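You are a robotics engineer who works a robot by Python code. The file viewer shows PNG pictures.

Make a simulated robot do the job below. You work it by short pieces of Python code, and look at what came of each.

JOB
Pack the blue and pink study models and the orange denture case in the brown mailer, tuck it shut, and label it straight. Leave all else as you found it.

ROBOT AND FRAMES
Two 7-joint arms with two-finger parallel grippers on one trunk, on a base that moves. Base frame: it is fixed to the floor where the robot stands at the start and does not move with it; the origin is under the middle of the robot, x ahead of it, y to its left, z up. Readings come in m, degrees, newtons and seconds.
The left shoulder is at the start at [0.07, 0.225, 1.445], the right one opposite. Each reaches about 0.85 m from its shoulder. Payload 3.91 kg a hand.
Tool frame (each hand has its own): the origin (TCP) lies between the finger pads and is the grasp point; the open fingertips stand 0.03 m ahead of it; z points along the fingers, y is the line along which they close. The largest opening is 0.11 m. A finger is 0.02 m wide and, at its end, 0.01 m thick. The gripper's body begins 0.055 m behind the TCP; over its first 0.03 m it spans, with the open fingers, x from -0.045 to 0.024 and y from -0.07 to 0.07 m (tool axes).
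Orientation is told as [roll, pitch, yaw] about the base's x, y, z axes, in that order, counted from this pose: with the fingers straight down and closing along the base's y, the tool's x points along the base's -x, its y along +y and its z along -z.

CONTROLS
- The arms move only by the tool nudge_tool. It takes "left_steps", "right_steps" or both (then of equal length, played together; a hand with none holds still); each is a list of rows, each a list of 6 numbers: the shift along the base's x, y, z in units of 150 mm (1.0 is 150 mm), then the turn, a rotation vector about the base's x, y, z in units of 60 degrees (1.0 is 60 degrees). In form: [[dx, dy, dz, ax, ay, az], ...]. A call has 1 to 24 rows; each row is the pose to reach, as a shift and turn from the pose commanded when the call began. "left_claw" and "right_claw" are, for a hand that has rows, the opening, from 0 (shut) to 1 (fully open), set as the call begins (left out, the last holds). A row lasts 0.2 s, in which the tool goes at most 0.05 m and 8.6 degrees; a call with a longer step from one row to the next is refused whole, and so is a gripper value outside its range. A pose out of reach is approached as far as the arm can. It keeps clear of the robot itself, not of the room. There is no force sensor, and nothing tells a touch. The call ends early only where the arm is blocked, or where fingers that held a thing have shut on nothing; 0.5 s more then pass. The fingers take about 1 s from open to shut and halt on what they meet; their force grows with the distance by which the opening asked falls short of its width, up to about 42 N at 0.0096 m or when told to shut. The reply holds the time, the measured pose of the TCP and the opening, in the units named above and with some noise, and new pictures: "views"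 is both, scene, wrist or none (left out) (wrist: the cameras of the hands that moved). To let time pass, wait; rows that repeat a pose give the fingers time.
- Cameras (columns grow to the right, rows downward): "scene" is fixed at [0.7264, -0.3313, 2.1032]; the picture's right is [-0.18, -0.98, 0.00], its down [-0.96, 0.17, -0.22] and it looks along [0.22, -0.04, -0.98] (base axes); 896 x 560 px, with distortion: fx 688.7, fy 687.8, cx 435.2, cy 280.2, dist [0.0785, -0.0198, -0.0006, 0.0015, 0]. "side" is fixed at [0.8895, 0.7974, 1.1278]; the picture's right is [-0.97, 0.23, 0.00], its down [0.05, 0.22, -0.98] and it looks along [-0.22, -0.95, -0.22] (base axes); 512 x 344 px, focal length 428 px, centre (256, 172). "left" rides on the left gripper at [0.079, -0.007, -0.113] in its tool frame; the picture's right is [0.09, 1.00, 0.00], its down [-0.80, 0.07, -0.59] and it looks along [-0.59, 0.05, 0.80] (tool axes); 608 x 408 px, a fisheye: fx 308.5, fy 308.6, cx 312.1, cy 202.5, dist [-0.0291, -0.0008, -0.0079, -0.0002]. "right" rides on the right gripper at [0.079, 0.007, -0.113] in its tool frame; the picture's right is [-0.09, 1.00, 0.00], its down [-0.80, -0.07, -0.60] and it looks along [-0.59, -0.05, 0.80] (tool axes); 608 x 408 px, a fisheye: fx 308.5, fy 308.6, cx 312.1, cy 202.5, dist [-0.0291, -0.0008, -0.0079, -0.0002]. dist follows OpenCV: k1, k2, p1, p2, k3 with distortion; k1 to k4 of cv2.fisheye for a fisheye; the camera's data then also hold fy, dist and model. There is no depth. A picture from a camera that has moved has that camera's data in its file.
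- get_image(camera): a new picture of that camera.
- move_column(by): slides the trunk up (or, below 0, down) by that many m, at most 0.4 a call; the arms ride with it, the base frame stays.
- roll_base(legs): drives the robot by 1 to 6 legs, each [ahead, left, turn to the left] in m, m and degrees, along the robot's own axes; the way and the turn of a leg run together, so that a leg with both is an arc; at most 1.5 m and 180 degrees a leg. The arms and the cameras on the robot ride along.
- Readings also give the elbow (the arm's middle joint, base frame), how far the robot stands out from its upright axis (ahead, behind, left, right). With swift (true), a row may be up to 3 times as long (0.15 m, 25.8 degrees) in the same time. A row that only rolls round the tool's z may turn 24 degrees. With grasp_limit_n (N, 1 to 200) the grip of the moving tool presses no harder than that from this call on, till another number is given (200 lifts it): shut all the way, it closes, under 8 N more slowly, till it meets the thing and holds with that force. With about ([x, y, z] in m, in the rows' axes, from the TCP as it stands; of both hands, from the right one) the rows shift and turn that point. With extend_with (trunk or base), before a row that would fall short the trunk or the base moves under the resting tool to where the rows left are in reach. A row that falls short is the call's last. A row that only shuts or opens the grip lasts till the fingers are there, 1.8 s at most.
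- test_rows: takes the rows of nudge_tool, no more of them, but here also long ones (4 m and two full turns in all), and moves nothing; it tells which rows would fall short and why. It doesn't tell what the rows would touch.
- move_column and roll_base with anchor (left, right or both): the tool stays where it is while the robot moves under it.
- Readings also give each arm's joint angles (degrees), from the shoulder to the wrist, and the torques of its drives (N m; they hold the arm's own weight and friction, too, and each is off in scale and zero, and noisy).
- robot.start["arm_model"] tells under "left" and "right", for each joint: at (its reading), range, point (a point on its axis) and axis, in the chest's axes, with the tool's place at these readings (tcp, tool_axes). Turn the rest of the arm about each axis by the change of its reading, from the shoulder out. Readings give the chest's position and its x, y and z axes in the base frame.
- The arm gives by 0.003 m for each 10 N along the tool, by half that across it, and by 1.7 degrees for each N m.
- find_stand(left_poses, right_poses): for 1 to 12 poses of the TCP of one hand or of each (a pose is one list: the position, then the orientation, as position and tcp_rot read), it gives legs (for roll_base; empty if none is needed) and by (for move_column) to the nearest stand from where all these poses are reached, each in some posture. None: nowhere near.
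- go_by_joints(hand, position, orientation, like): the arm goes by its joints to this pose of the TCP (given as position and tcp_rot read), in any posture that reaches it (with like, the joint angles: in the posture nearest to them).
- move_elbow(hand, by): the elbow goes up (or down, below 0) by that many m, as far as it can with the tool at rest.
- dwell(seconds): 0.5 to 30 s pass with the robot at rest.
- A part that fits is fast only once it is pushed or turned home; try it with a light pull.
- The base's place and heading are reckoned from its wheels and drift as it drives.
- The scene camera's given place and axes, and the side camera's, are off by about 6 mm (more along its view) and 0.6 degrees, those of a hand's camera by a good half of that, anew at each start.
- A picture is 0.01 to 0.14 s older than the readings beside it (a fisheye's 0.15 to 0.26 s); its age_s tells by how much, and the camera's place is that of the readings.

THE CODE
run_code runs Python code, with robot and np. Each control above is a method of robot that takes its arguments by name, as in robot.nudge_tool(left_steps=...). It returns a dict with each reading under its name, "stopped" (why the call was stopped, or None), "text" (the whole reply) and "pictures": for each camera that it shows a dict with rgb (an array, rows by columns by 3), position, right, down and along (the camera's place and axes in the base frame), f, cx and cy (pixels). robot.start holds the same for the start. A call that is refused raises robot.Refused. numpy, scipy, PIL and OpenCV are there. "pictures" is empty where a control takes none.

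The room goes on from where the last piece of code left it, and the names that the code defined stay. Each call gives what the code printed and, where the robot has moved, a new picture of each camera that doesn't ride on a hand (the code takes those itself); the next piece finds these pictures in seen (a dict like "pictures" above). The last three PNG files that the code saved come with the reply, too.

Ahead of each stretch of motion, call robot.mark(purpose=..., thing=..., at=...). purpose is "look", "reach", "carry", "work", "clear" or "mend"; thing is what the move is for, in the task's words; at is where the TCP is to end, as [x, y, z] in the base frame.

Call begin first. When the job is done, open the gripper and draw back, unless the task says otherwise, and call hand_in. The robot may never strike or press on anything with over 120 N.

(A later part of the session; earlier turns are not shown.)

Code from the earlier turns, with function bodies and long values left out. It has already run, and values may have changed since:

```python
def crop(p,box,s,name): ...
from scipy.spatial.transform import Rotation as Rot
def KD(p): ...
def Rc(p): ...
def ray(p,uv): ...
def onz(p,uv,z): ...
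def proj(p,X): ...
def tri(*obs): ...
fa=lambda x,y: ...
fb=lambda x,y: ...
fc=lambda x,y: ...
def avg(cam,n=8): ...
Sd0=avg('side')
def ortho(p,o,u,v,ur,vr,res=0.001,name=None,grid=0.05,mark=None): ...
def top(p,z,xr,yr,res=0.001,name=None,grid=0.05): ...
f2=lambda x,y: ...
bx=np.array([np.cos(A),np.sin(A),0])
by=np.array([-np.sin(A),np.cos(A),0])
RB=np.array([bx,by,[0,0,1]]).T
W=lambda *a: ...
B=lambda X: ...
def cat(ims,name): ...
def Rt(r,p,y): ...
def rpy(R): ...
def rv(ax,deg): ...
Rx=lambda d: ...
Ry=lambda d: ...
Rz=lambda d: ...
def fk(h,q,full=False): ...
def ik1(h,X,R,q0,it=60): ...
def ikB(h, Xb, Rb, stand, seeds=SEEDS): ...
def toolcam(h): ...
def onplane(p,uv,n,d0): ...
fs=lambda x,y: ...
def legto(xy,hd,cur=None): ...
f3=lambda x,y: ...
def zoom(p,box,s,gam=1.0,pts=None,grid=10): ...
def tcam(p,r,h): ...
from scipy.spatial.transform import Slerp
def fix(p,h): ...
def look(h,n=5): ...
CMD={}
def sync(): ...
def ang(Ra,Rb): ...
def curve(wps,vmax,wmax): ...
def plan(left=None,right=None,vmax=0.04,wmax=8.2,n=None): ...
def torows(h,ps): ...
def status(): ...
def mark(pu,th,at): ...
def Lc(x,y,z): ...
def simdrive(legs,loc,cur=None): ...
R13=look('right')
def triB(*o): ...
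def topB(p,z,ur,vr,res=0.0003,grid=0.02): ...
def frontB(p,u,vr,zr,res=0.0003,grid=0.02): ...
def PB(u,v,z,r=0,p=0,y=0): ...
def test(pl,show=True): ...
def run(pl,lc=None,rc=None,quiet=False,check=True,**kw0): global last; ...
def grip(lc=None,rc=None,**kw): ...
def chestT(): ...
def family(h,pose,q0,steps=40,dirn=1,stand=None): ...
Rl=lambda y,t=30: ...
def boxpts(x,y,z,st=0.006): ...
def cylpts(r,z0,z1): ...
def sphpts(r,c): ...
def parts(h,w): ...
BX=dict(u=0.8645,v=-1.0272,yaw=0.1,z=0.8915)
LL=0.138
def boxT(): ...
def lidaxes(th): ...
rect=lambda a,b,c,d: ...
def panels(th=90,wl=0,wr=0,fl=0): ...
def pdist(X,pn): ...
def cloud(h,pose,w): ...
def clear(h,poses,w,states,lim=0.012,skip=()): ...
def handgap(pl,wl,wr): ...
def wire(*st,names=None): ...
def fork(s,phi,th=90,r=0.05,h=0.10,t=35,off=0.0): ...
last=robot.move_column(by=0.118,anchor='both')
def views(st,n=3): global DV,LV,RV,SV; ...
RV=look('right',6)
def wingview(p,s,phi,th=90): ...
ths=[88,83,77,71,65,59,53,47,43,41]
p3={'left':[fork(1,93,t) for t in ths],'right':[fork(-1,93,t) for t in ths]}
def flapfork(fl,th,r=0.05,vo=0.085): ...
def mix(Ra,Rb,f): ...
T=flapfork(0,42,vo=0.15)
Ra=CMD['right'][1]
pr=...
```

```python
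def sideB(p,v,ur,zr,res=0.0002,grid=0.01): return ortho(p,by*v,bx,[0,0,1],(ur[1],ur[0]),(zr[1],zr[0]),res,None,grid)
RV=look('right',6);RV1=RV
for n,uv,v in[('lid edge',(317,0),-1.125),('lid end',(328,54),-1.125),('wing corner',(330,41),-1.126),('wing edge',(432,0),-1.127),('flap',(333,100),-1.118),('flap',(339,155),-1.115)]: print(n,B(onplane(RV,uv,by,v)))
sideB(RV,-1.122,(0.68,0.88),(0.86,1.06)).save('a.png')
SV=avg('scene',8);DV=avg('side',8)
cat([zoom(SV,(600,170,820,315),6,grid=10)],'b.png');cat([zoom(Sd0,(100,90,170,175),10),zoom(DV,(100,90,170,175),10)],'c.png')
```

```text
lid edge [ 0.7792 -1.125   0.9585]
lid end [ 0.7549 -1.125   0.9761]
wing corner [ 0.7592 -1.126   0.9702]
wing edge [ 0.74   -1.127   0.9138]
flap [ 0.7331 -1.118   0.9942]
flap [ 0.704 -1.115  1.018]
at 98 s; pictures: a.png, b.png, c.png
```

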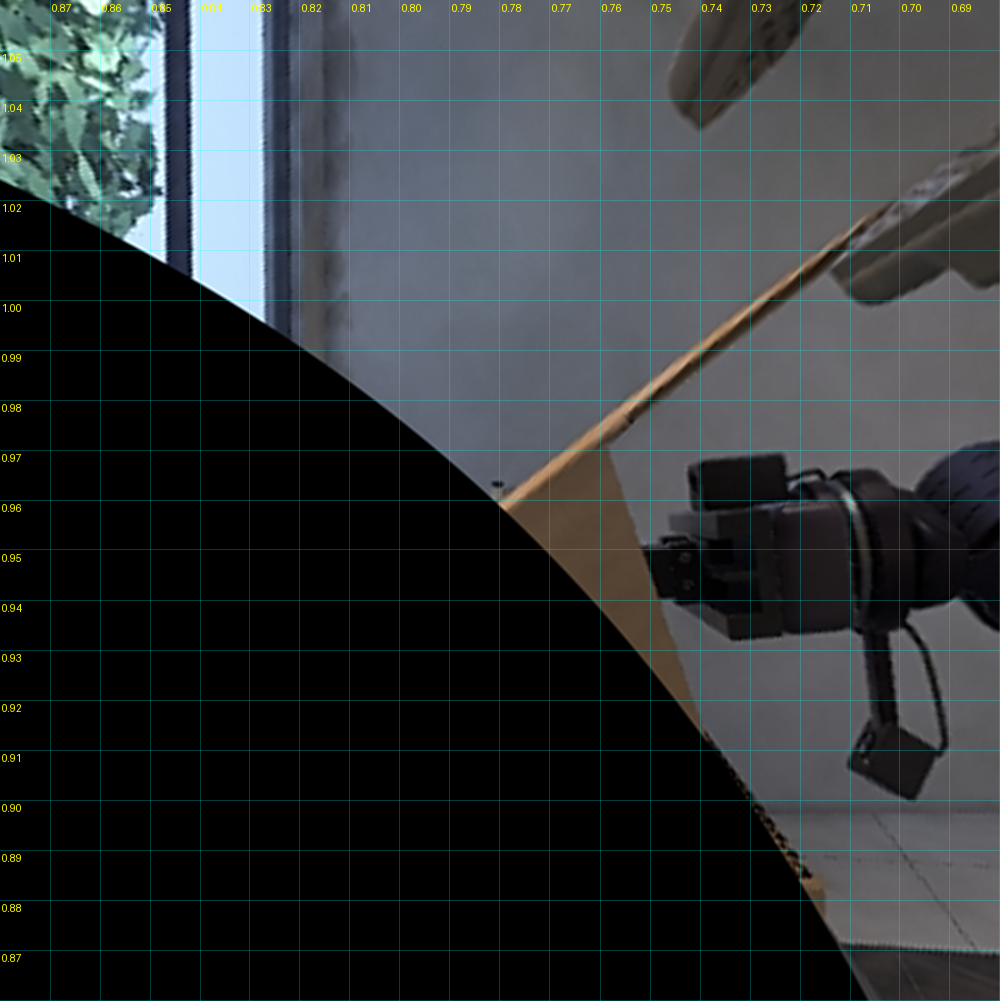

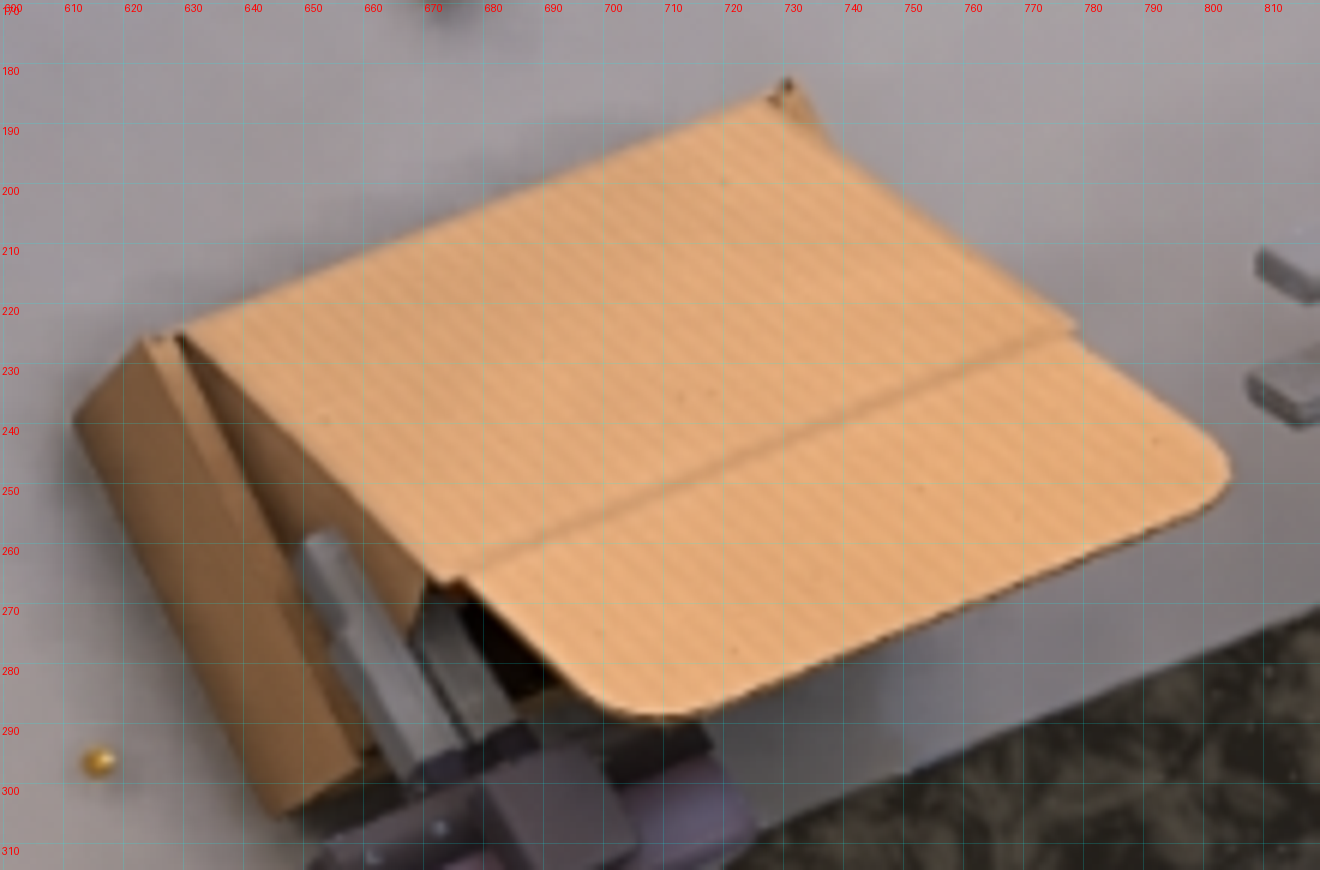

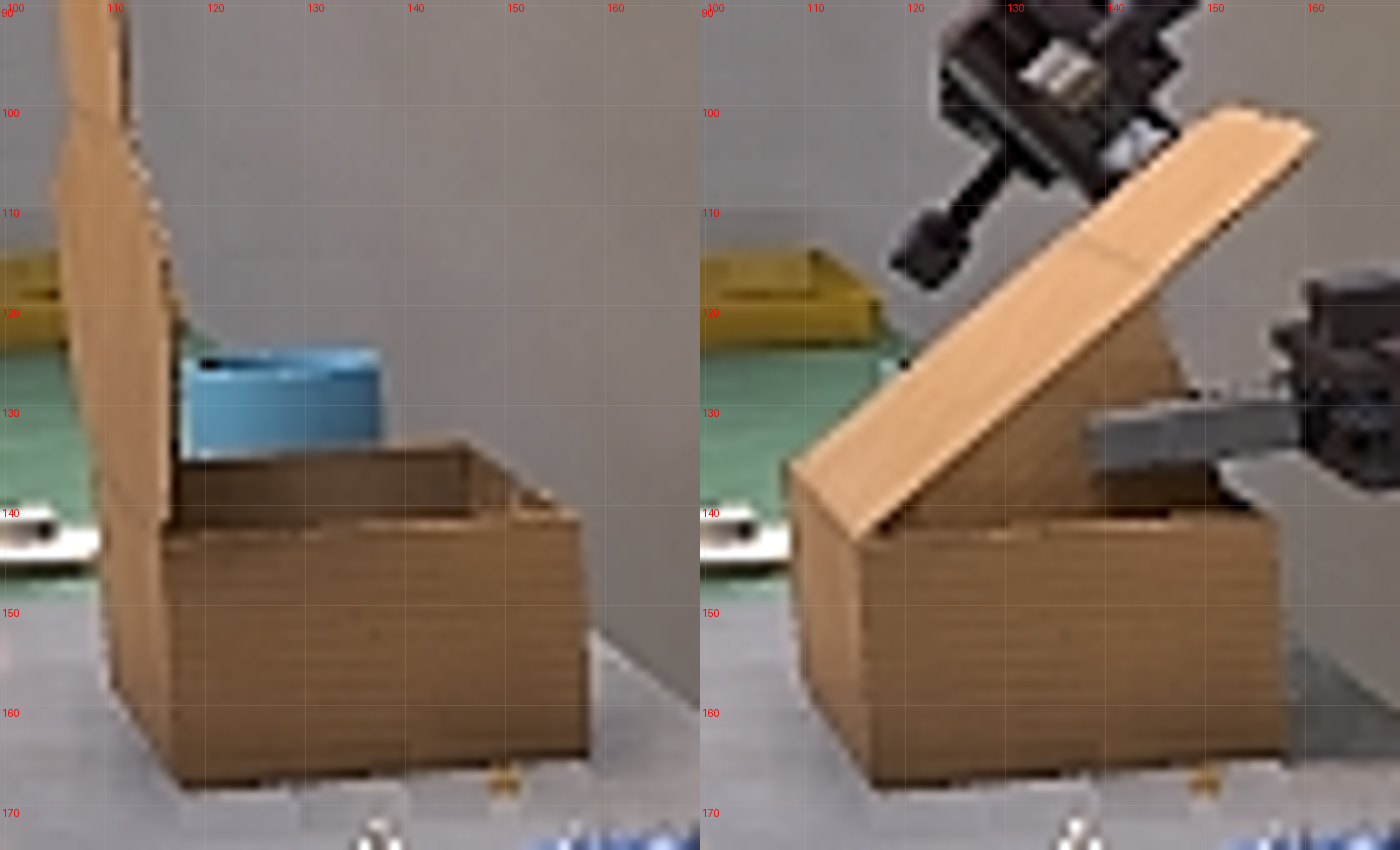

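```python
BX.update(u=0.8660,z=0.8912,v=-1.0274,yaw=0.4);TH=37.9
pr=plan(right=[flapfork(0,TH,.055,.128),flapfork(0,TH,.055,.09)],vmax=0.02)
run(pr,quiet=True);grip(rc=0,grasp_limit_n=16)
def clampw(th,fl,sA=0.055,sB=0.054):
    o,a,n,l=lidaxes(th);p=np.radians(fl);d=a*np.cos(p)+n*np.sin(p);m=-a*np.sin(p)+n*np.cos(p)
    return o+a*(LL-sA)-n*.0014, o+a*LL+n*.0007-m*.0021+d*sB
def vpose(PA,PB_,vo=0.008,up=0.0):
    o,a,n,l=lidaxes(0);y=(PA-PB_)/np.linalg.norm(PA-PB_);z=np.cross(l,y)
    return (W((PA+PB_)/2-z*(.029+up)+l*vo),RB@np.array([l,y,z]).T)
for th,fl in((TH,88),(37,97),(36,105),(35,113),(28,113)):
    a_,b_=clampw(th,fl);ps=vpose(a_,b_);print(th,fl,'open',np.linalg.norm(a_-b_).round(4),B(ps[0]),rpy(RB.T@ps[1]).round(1),b_)
V0=vpose(*clampw(TH,88),up=0.055);Ra=CMD['left'][1]
plf=plan(left=[(W(0.698,-0.931,0.927),mix(Ra,V0[1],.03)),(W(0.690,-0.875,0.945),mix(Ra,V0[1],.22)),(W(0.715,-0.860,1.01),mix(Ra,V0[1],.55)),(W(0.745,-0.91,1.04),mix(Ra,V0[1],.82)),V0],n=19)['left']
fl=[0]*6+[3,9,17,25,33,41,49,57,65,73,80,85,88];pr=[flapfork(f,TH,.055,.09) for f in fl]
pl={'left':plf,'right':pr};st=[(TH,90,90,f) for f in fl]
for w in(.022,):clear('left',plf[:6],w,st[:6],.02)
clear('left',plf[6:],.09,st[6:],.025);clear('right',pr,.003,st,.02);handgap(pl,.09,.003);test(pl)
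views((TH,90,90,0))
```

```text
t 100.8 stopped None chest [ 0.3262 -1.0172  1.4382]
left W [ 0.9265 -0.7619  0.9217] B [ 0.7544 -0.9326  0.9217] rpyB [-20.7 -84.   23. ] err [0.4 0.6 3.4] 0.5 w 0.0022 
   q [-11.4, 5.6, -46.2, 69.0, 52.6, 19.2, 24.8] elbowB [ 0.3451 -0.7746  1.14  ] 
   tq [1.28, -0.73, -0.13, 4.41, 0.45, -0.46, 0.13]
right W [ 0.9235 -0.9493  1.0087] B [ 0.7138 -1.1156  1.0087] rpyB [ -89.9  -38.  -179.6] err [-1.1  2.7 -1.1] 0.1 w 0.0023 
   q [38.0, 50.3, -91.9, 78.8, 1.7, 61.6, -14.1] elbowB [ 0.5221 -1.4616  1.2759] 
   tq [12.8, 6.43, 7.11, 3.79, 1.38, 1.19, -0.11]
37.9 88 open 0.0813 [ 0.758  -1.0202  0.9682] [  5.6   0.  -89.6] [ 0.7204 -1.0284  0.9353]
37 97 open 0.0754 [ 0.758  -1.0202  0.9636] [ 10.9   0.  -89.6] [ 0.7266 -1.0284  0.928 ]
36 105 open 0.0697 [ 0.7582 -1.0202  0.9595] [ 15.8   0.  -89.6] [ 0.7326 -1.0283  0.9221]
35 113 open 0.0637 [ 0.7587 -1.0201  0.9558] [ 20.7   0.  -89.6] [ 0.7393 -1.0283  0.9174]
28 113 open 0.0637 [ 0.7516 -1.0202  0.9422] [ 27.7  -0.  -89.6] [ 0.737  -1.0283  0.9018]
left near: {('f+', 'wl'): (0.007, 0), ('f+', 'front'): (0.019, 0), ('f+', 'sl'): (0.0152, 0), ('f+', 'sli'): (0.0158, 0), ('f-', 'wl'): (0.011, 0), ('f-', 'front'): (0.0198, 0)}
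left near: {}
right near: {('f+', 'flap'): (-0.0013, 18), ('f-', 'flap'): (0.0001, 5), ('f+', 'wr'): (0.0086, 18)}
hand gap 0.075 row 18
19 rows: every row is in reach
at 101 s; pictures: scene, side, a.png, b.png, c.png
```

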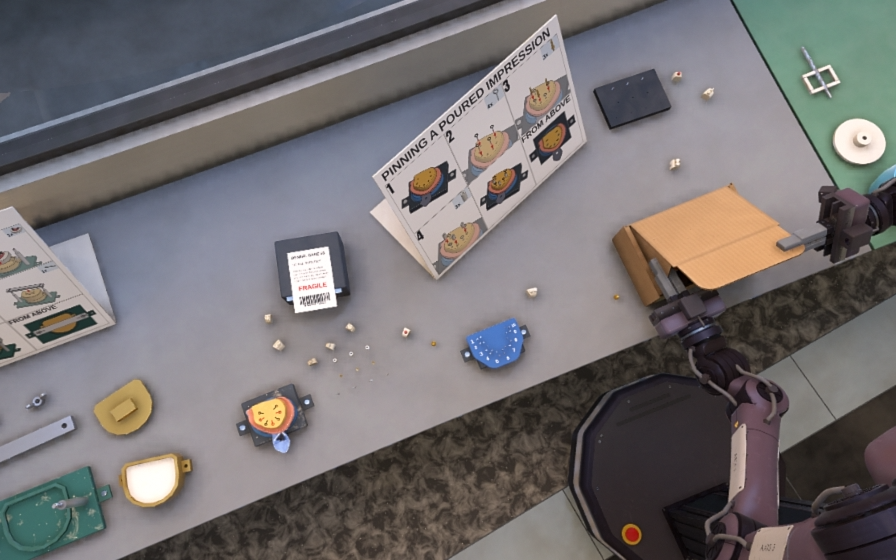

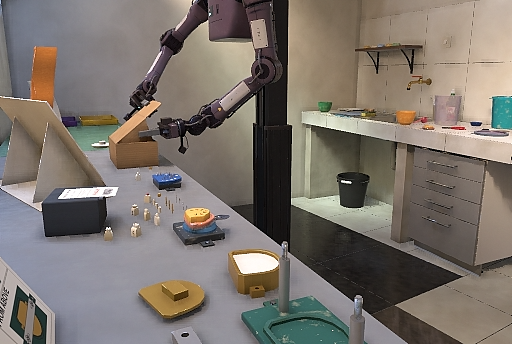

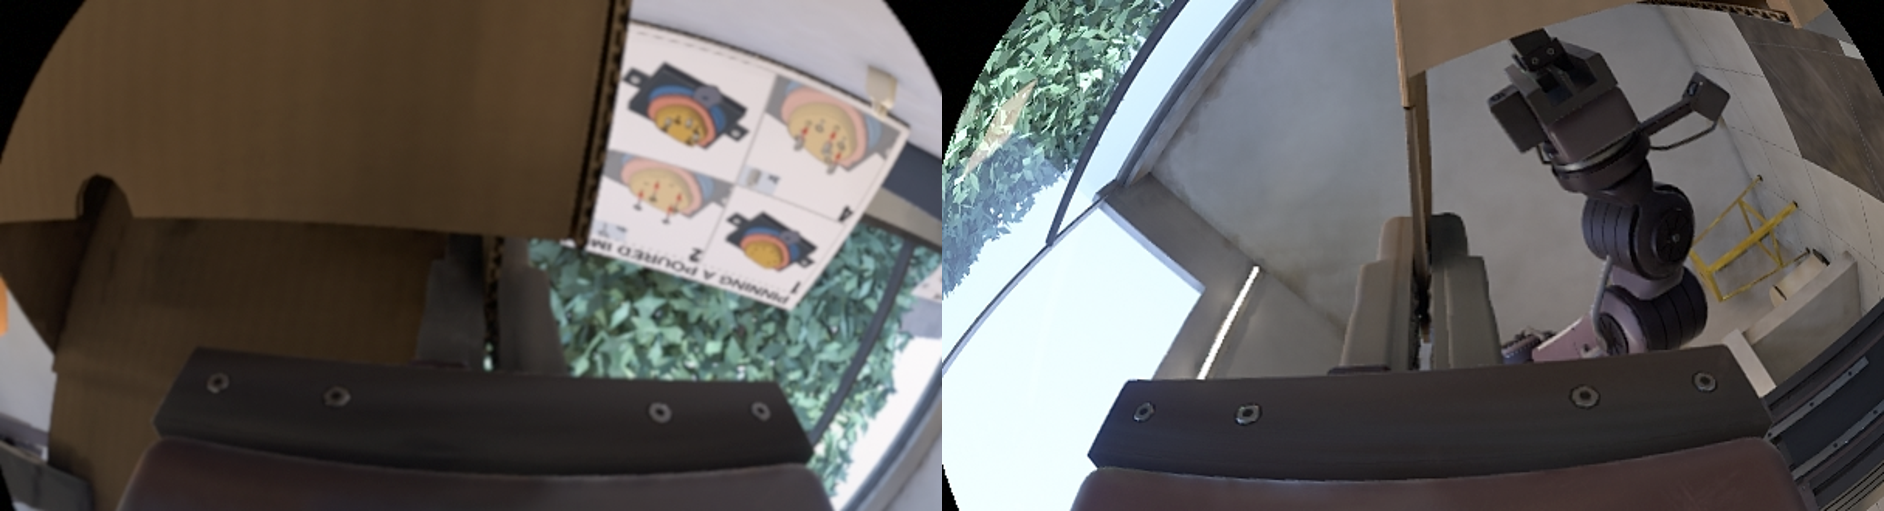

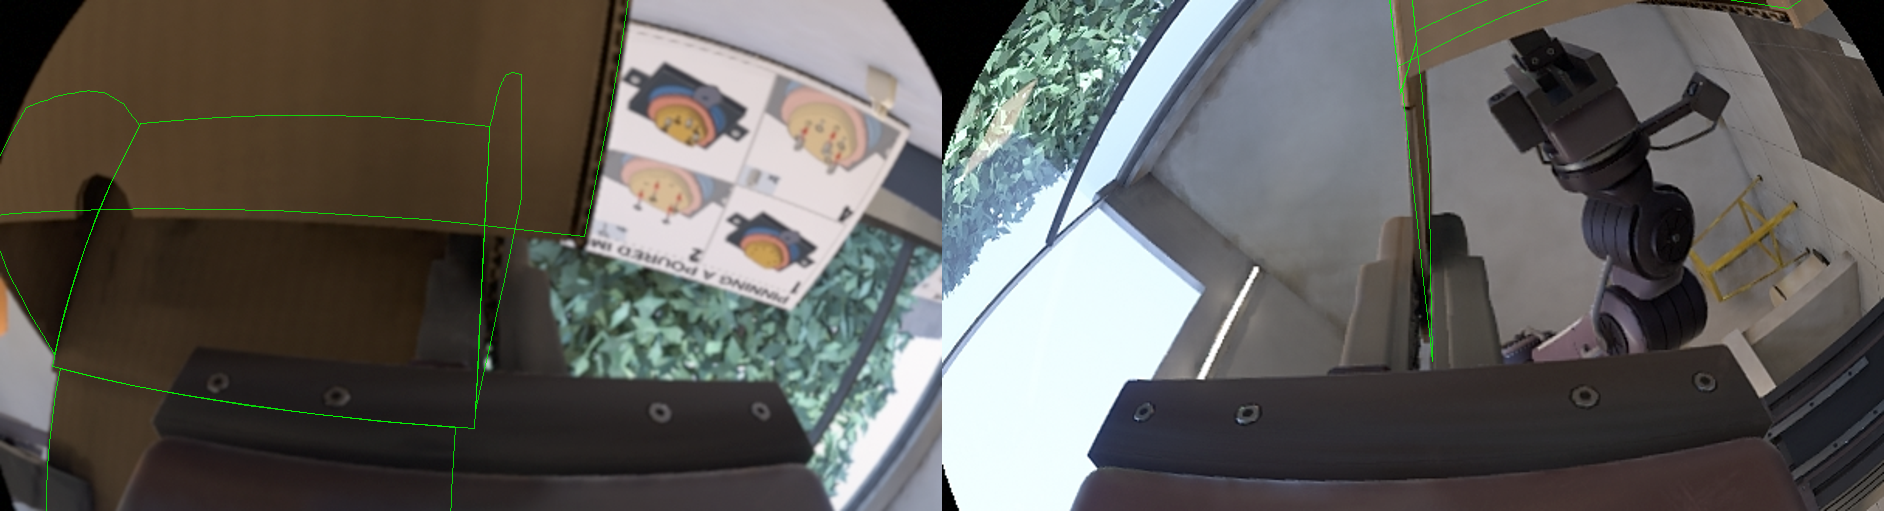

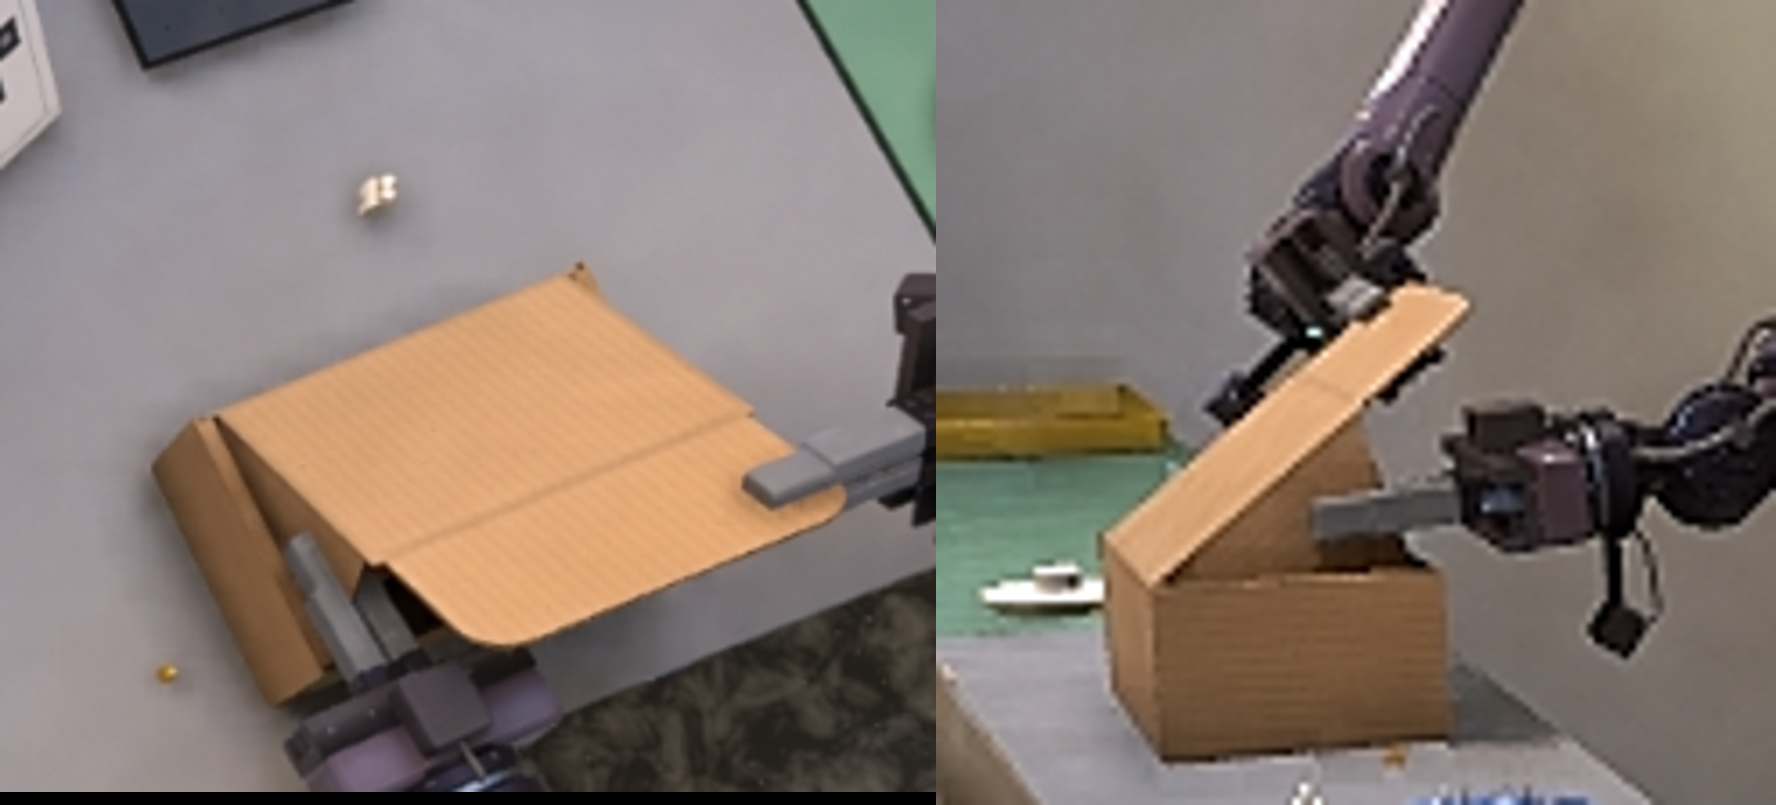

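```python
o,a,n,l=lidaxes(TH)
e=B(onplane(RV,(300.3,68.5),by,-1.125));print('lid end',(e-o)@a,(e-o)@n,'tcp',(B(RV['tcp'])-o)@a,(B(RV['tcp'])-o)@n)
LL=0.1392;rr=0.138+0.055-LL
mark('clear','left wing of the brown mailer',plf[5][0])
grip(lc=0.022,quiet=True)
run({'left':plf[:6]},quiet=True)
mark('work','tuck flap of the brown mailer',flapfork(88,TH,rr,.09)[0])
run({'left':plf[6:],'right':[flapfork(f,TH,rr,.09) for f in fl[6:]]},lc=0.088)
views((TH,90,90,88))
```

```text
lid end 0.1411368369043316 0.001299309802524239 tcp 0.19343269533795493 -0.001203311559853299
t 107.0 stopped None chest [ 0.3298 -1.0177  1.4386]
left W [ 0.9438 -0.8472  1.0247] B [ 0.7542 -1.0197  1.0247] rpyB [  5.7  -0.2 -89.6] err [1.4 0.8 1.8] 0.2 w 0.0879 
   q [63.9, 14.1, -86.2, 87.4, -83.3, -30.6, 70.7] elbowB [ 0.6604 -0.7377  1.3116] 
   tq [14.5, -0.7, 6.47, 2.89, 0.08, -0.02, 0.0]
right W [ 0.9312 -0.9506  0.9355] B [ 0.721  -1.1184  0.9355] rpyB [-90.3  49.9 180. ] err [0.7 0.1 0.3] 0.3 w 0.0025 
   q [35.2, 34.2, -103.9, 51.8, 35.1, 70.2, -79.4] elbowB [ 0.5408 -1.3948  1.2239] 
   tq [11.22, 3.89, 4.74, 1.24, 1.34, 0.64, -0.16]
at 107 s; pictures: scene, side, a.png, b.png, c.png
```

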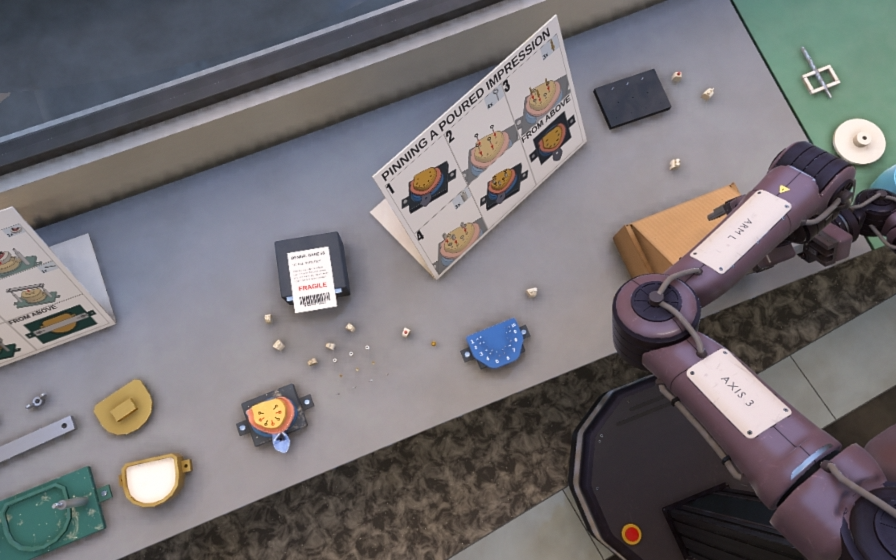

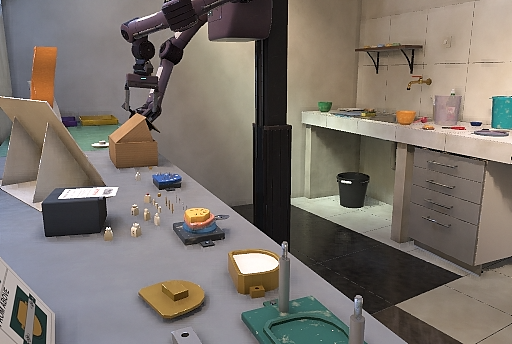

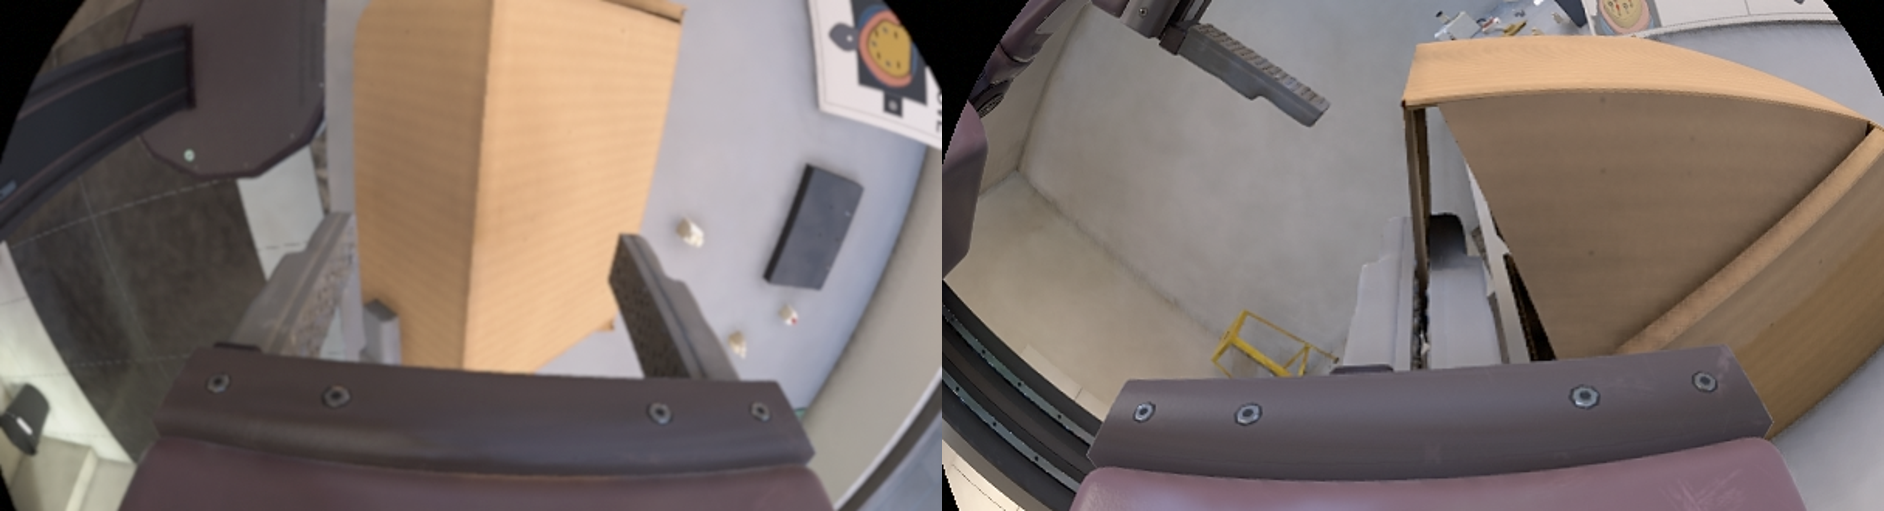

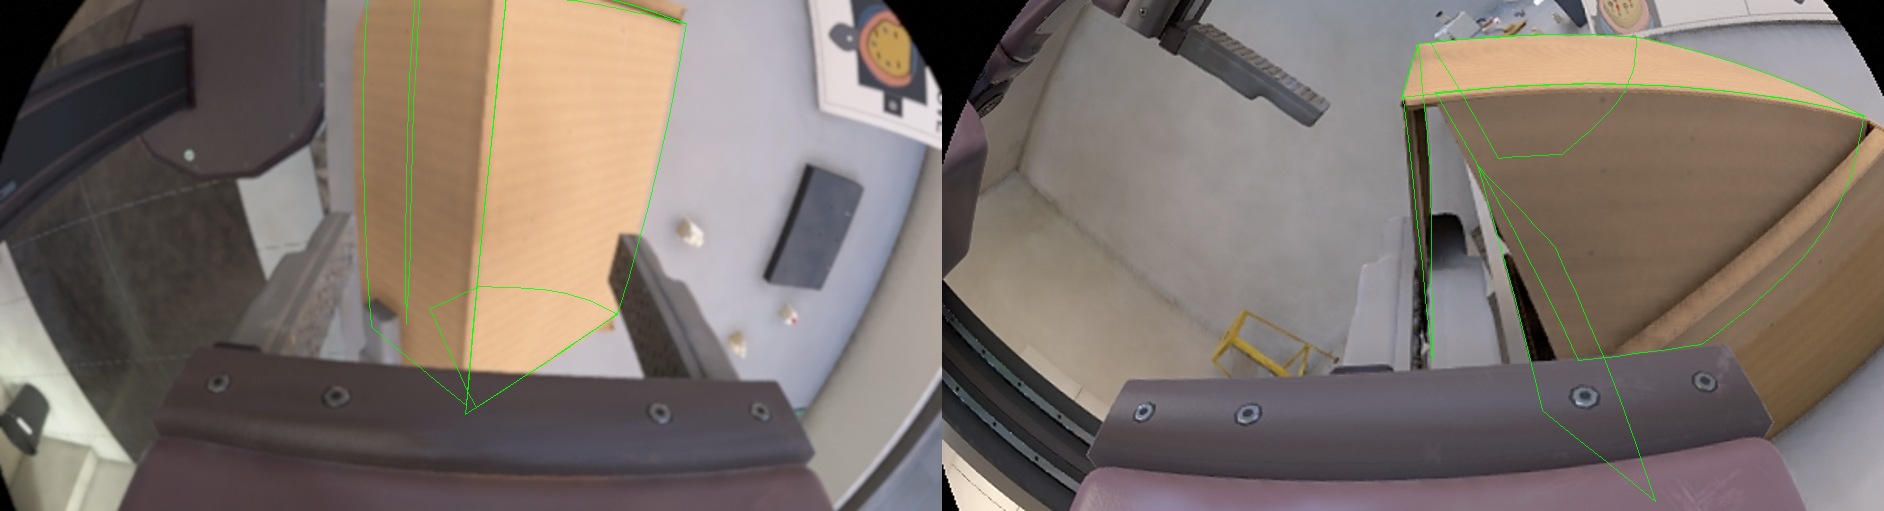

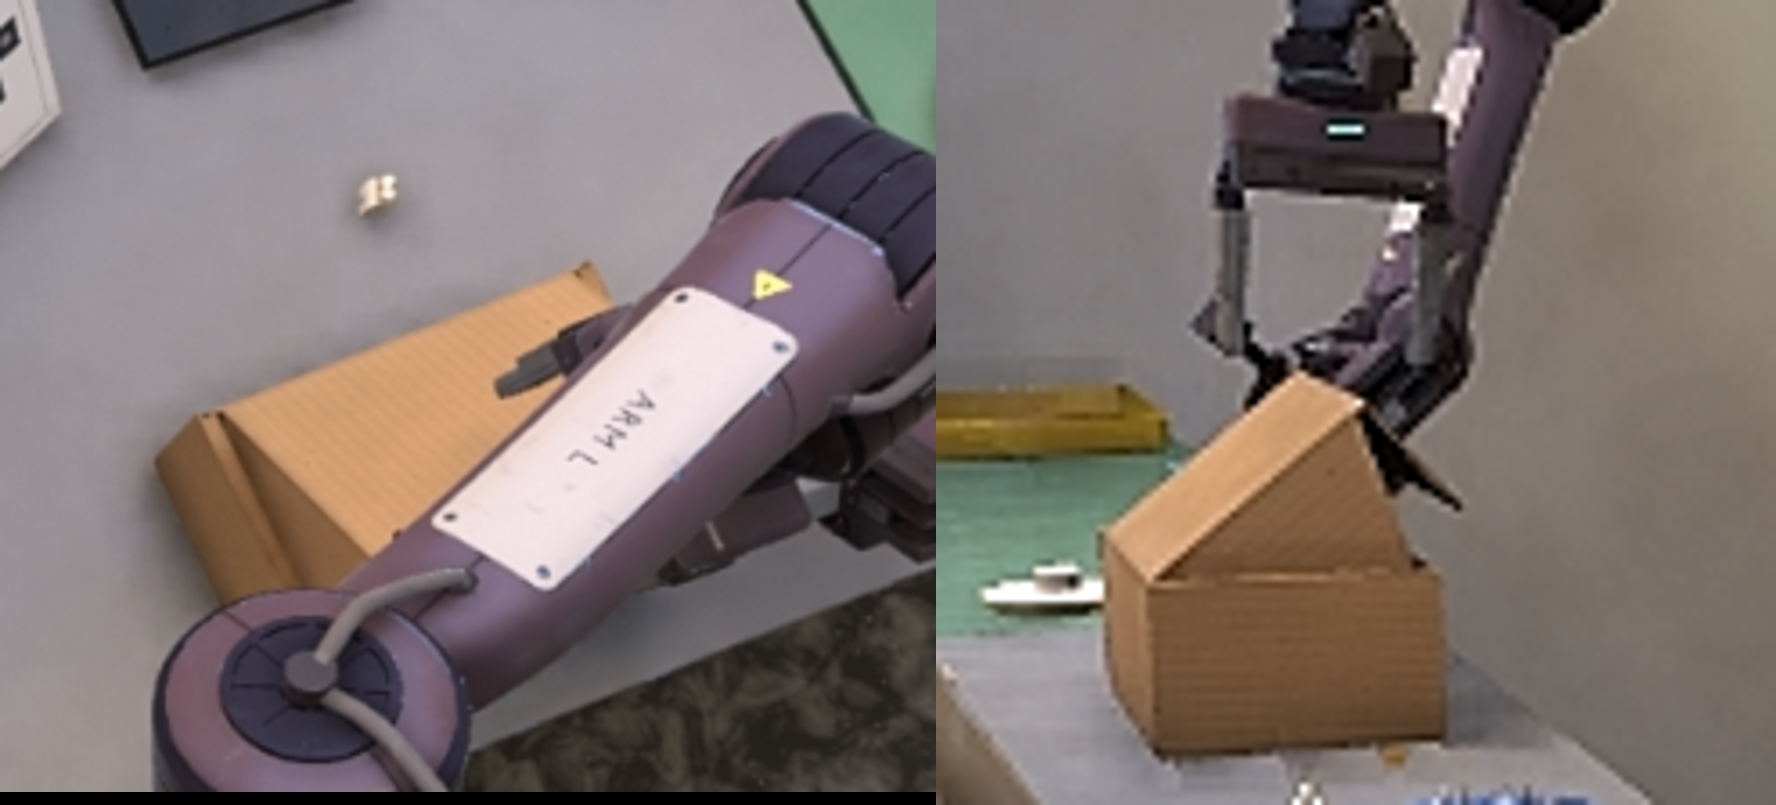

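```python
RV=look('right',6);LV=look('left',6);DV=avg('side',10)
cat([zoom(Sd0,(100,100,170,175),12),zoom(DV,(100,100,170,175),12)],'c.png')
sideB(RV,-1.1265,(0.70,0.89),(0.79,1.0)).save('a.png')
zoom(LV,(200,0,460,250),4,pts=wire(TH,90,90,88,names=('lid','flap','sl','sr'))).save('b.png');print(B(LV['tcp']),B(RV['tcp']))
```

```text
[ 0.7537 -1.0201  1.0238] [ 0.721  -1.118   0.9359]
at 107 s; pictures: c.png, a.png, b.png
```

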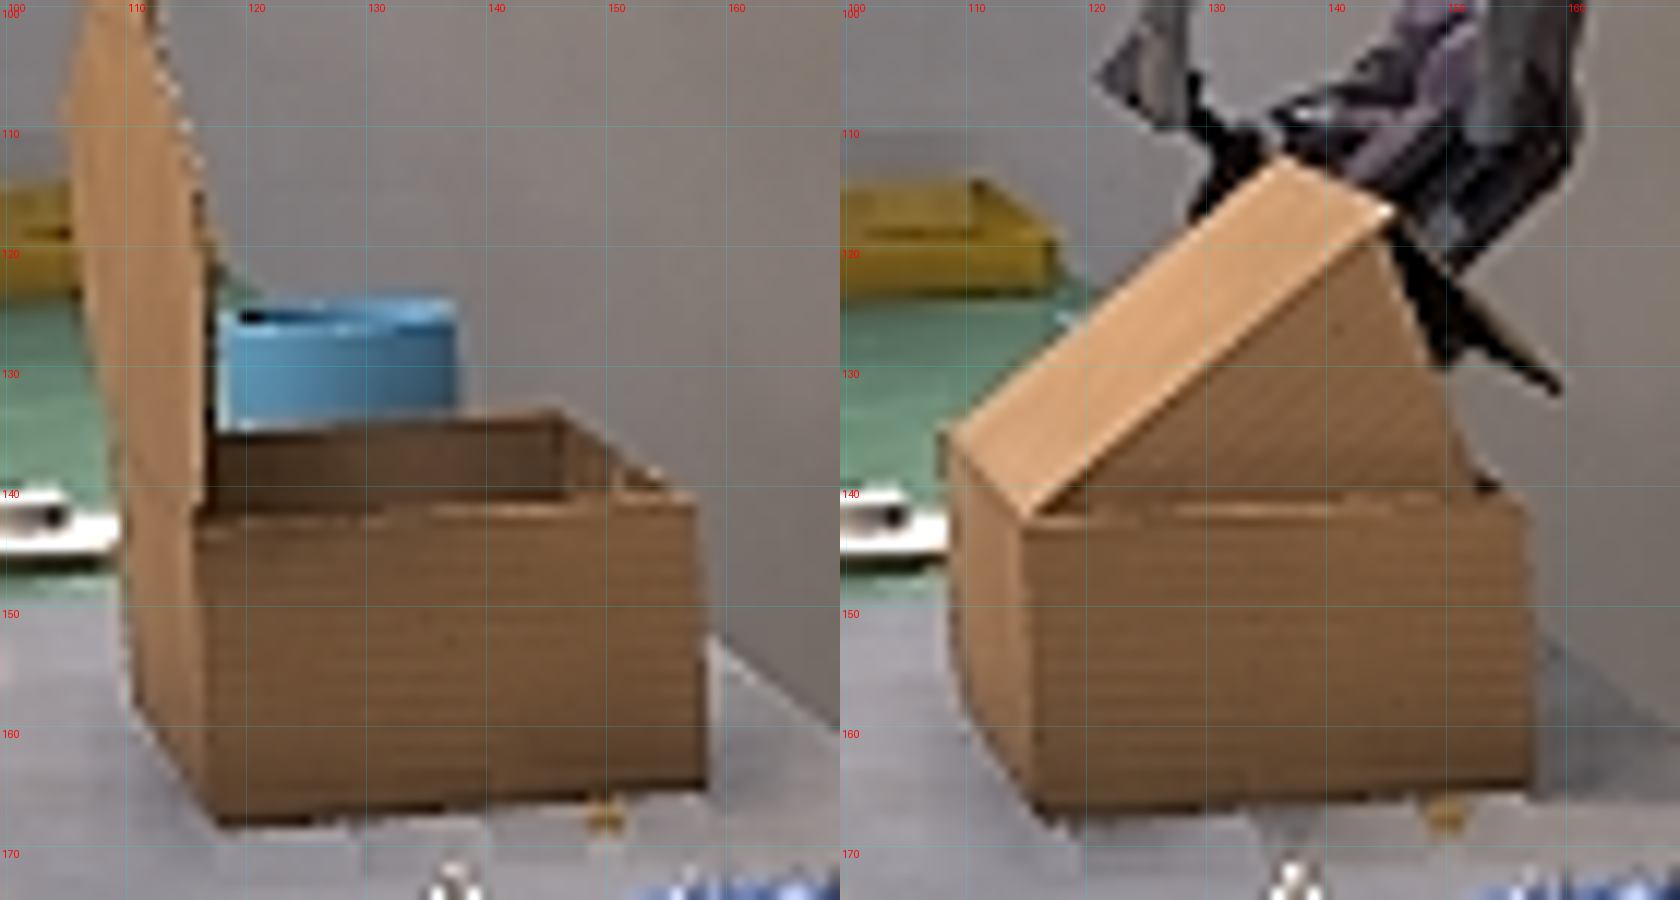

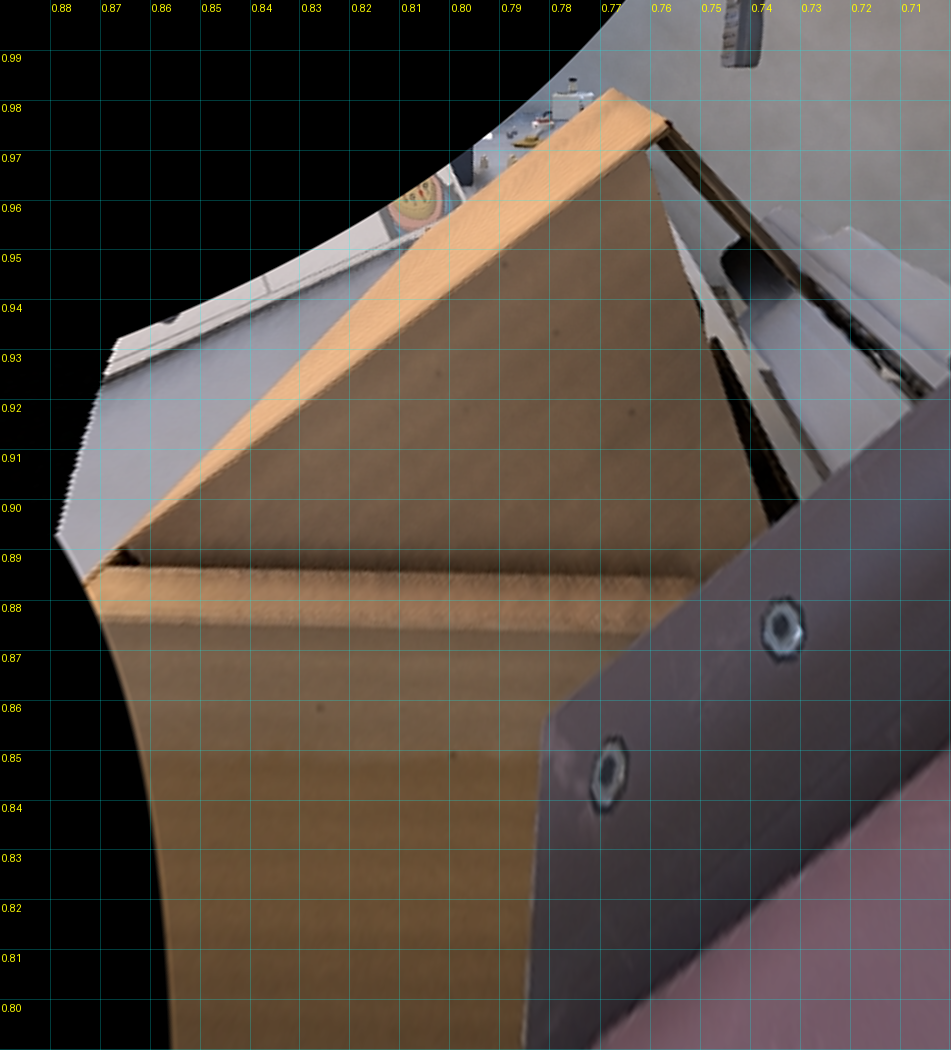

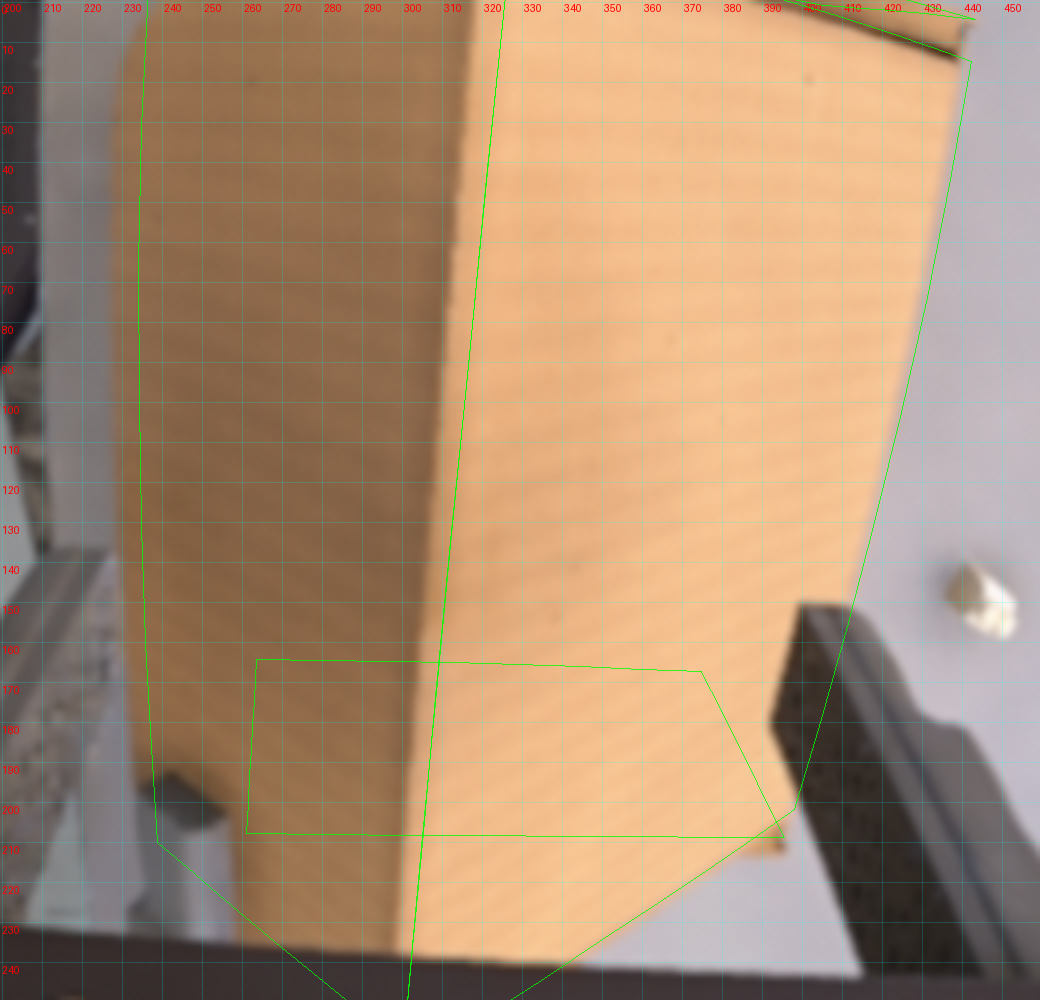

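```python
print('beaker',B(onz(R13,f3(190,440),0.803)),B(onz(R13,f3(110,598),0.91)),triB((R13,f3(110,598)),(Sd0,(125,125.5))))
BX.update(u=0.8652,yaw=0.7);TH=37.8
for h,p in(('right',RV),('left',LV)): CMD[h]=((p['tcp']+np.array(last[h+'_position']))/2,CMD[h][1])
SA,SB=0.056,0.052
seq=[(TH,85),(37.6,92),(37.4,99),(37,106),(36.5,113),(32,113),(28,113)]
for s_ in seq:
    a_,b_=clampw(*s_,SA,SB);print(s_,np.linalg.norm(a_-b_).round(4),b_)
a_,b_=clampw(TH,85,SA,SB);w0=np.linalg.norm(a_-b_)
dn=[vpose(a_,b_,0.002,up) for up in(0.044,0.026,0.012,0.004,0.0)]
ok=test({'left':dn+[vpose(*clampw(*s_,SA,SB),0.002) for s_ in seq]})
if ok:
    mark('work','tuck flap of the brown mailer',dn[-1][0])
    run({'left':dn},lc=w0)
    views((TH,90,90,85))
```

```text
beaker [ 0.7391 -1.4419  0.803 ] [ 0.7284 -1.3974  0.91  ] (array([ 0.7534, -1.4435,  0.8937]), [0.0083, 0.0083])
(37.8, 85) 0.0825 [ 0.7179 -1.0292  0.9392]
(37.6, 92) 0.0781 [ 0.7225 -1.0291  0.9345]
(37.4, 99) 0.0734 [ 0.7276 -1.0291  0.9304]
(37, 106) 0.0684 [ 0.733  -1.029   0.9266]
(36.5, 113) 0.0632 [ 0.7387 -1.0289  0.9234]
(32, 113) 0.0632 [ 0.7366 -1.029   0.9133]
(28, 113) 0.0632 [ 0.7354 -1.029   0.9043]
12 rows: every row is in reach
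t 108.3 stopped None chest [ 0.3302 -1.018   1.4386]
left W [ 0.9487 -0.8535  0.9705] B [ 0.7577 -1.0268  0.9705] rpyB [  3.1  -0.1 -89.2] err [ 0.1 -0.1  0.3] 0.3 w 0.0829 
   q [65.3, 10.4, -96.3, 78.1, -72.3, -24.5, 66.1] elbowB [ 0.6635 -0.7576  1.311 ] 
   tq [13.11, -0.26, 4.69, 2.26, -0.24, 0.22, 0.08]
right W [ 0.9314 -0.9507  0.935 ] B [ 0.7212 -1.1186  0.935 ] rpyB [-90.4  49.8 179.9] err [ 0.3 -0.3 -0.7] 0.4 w 0.0025 
   q [35.1, 34.2, -103.7, 51.7, 35.1, 70.1, -79.4] elbowB [ 0.5401 -1.3938  1.2232] 
   tq [11.55, 3.69, 4.78, 1.57, 1.65, 0.79, -0.27]
at 108 s; pictures: scene, side, a.png, b.png, c.png
```

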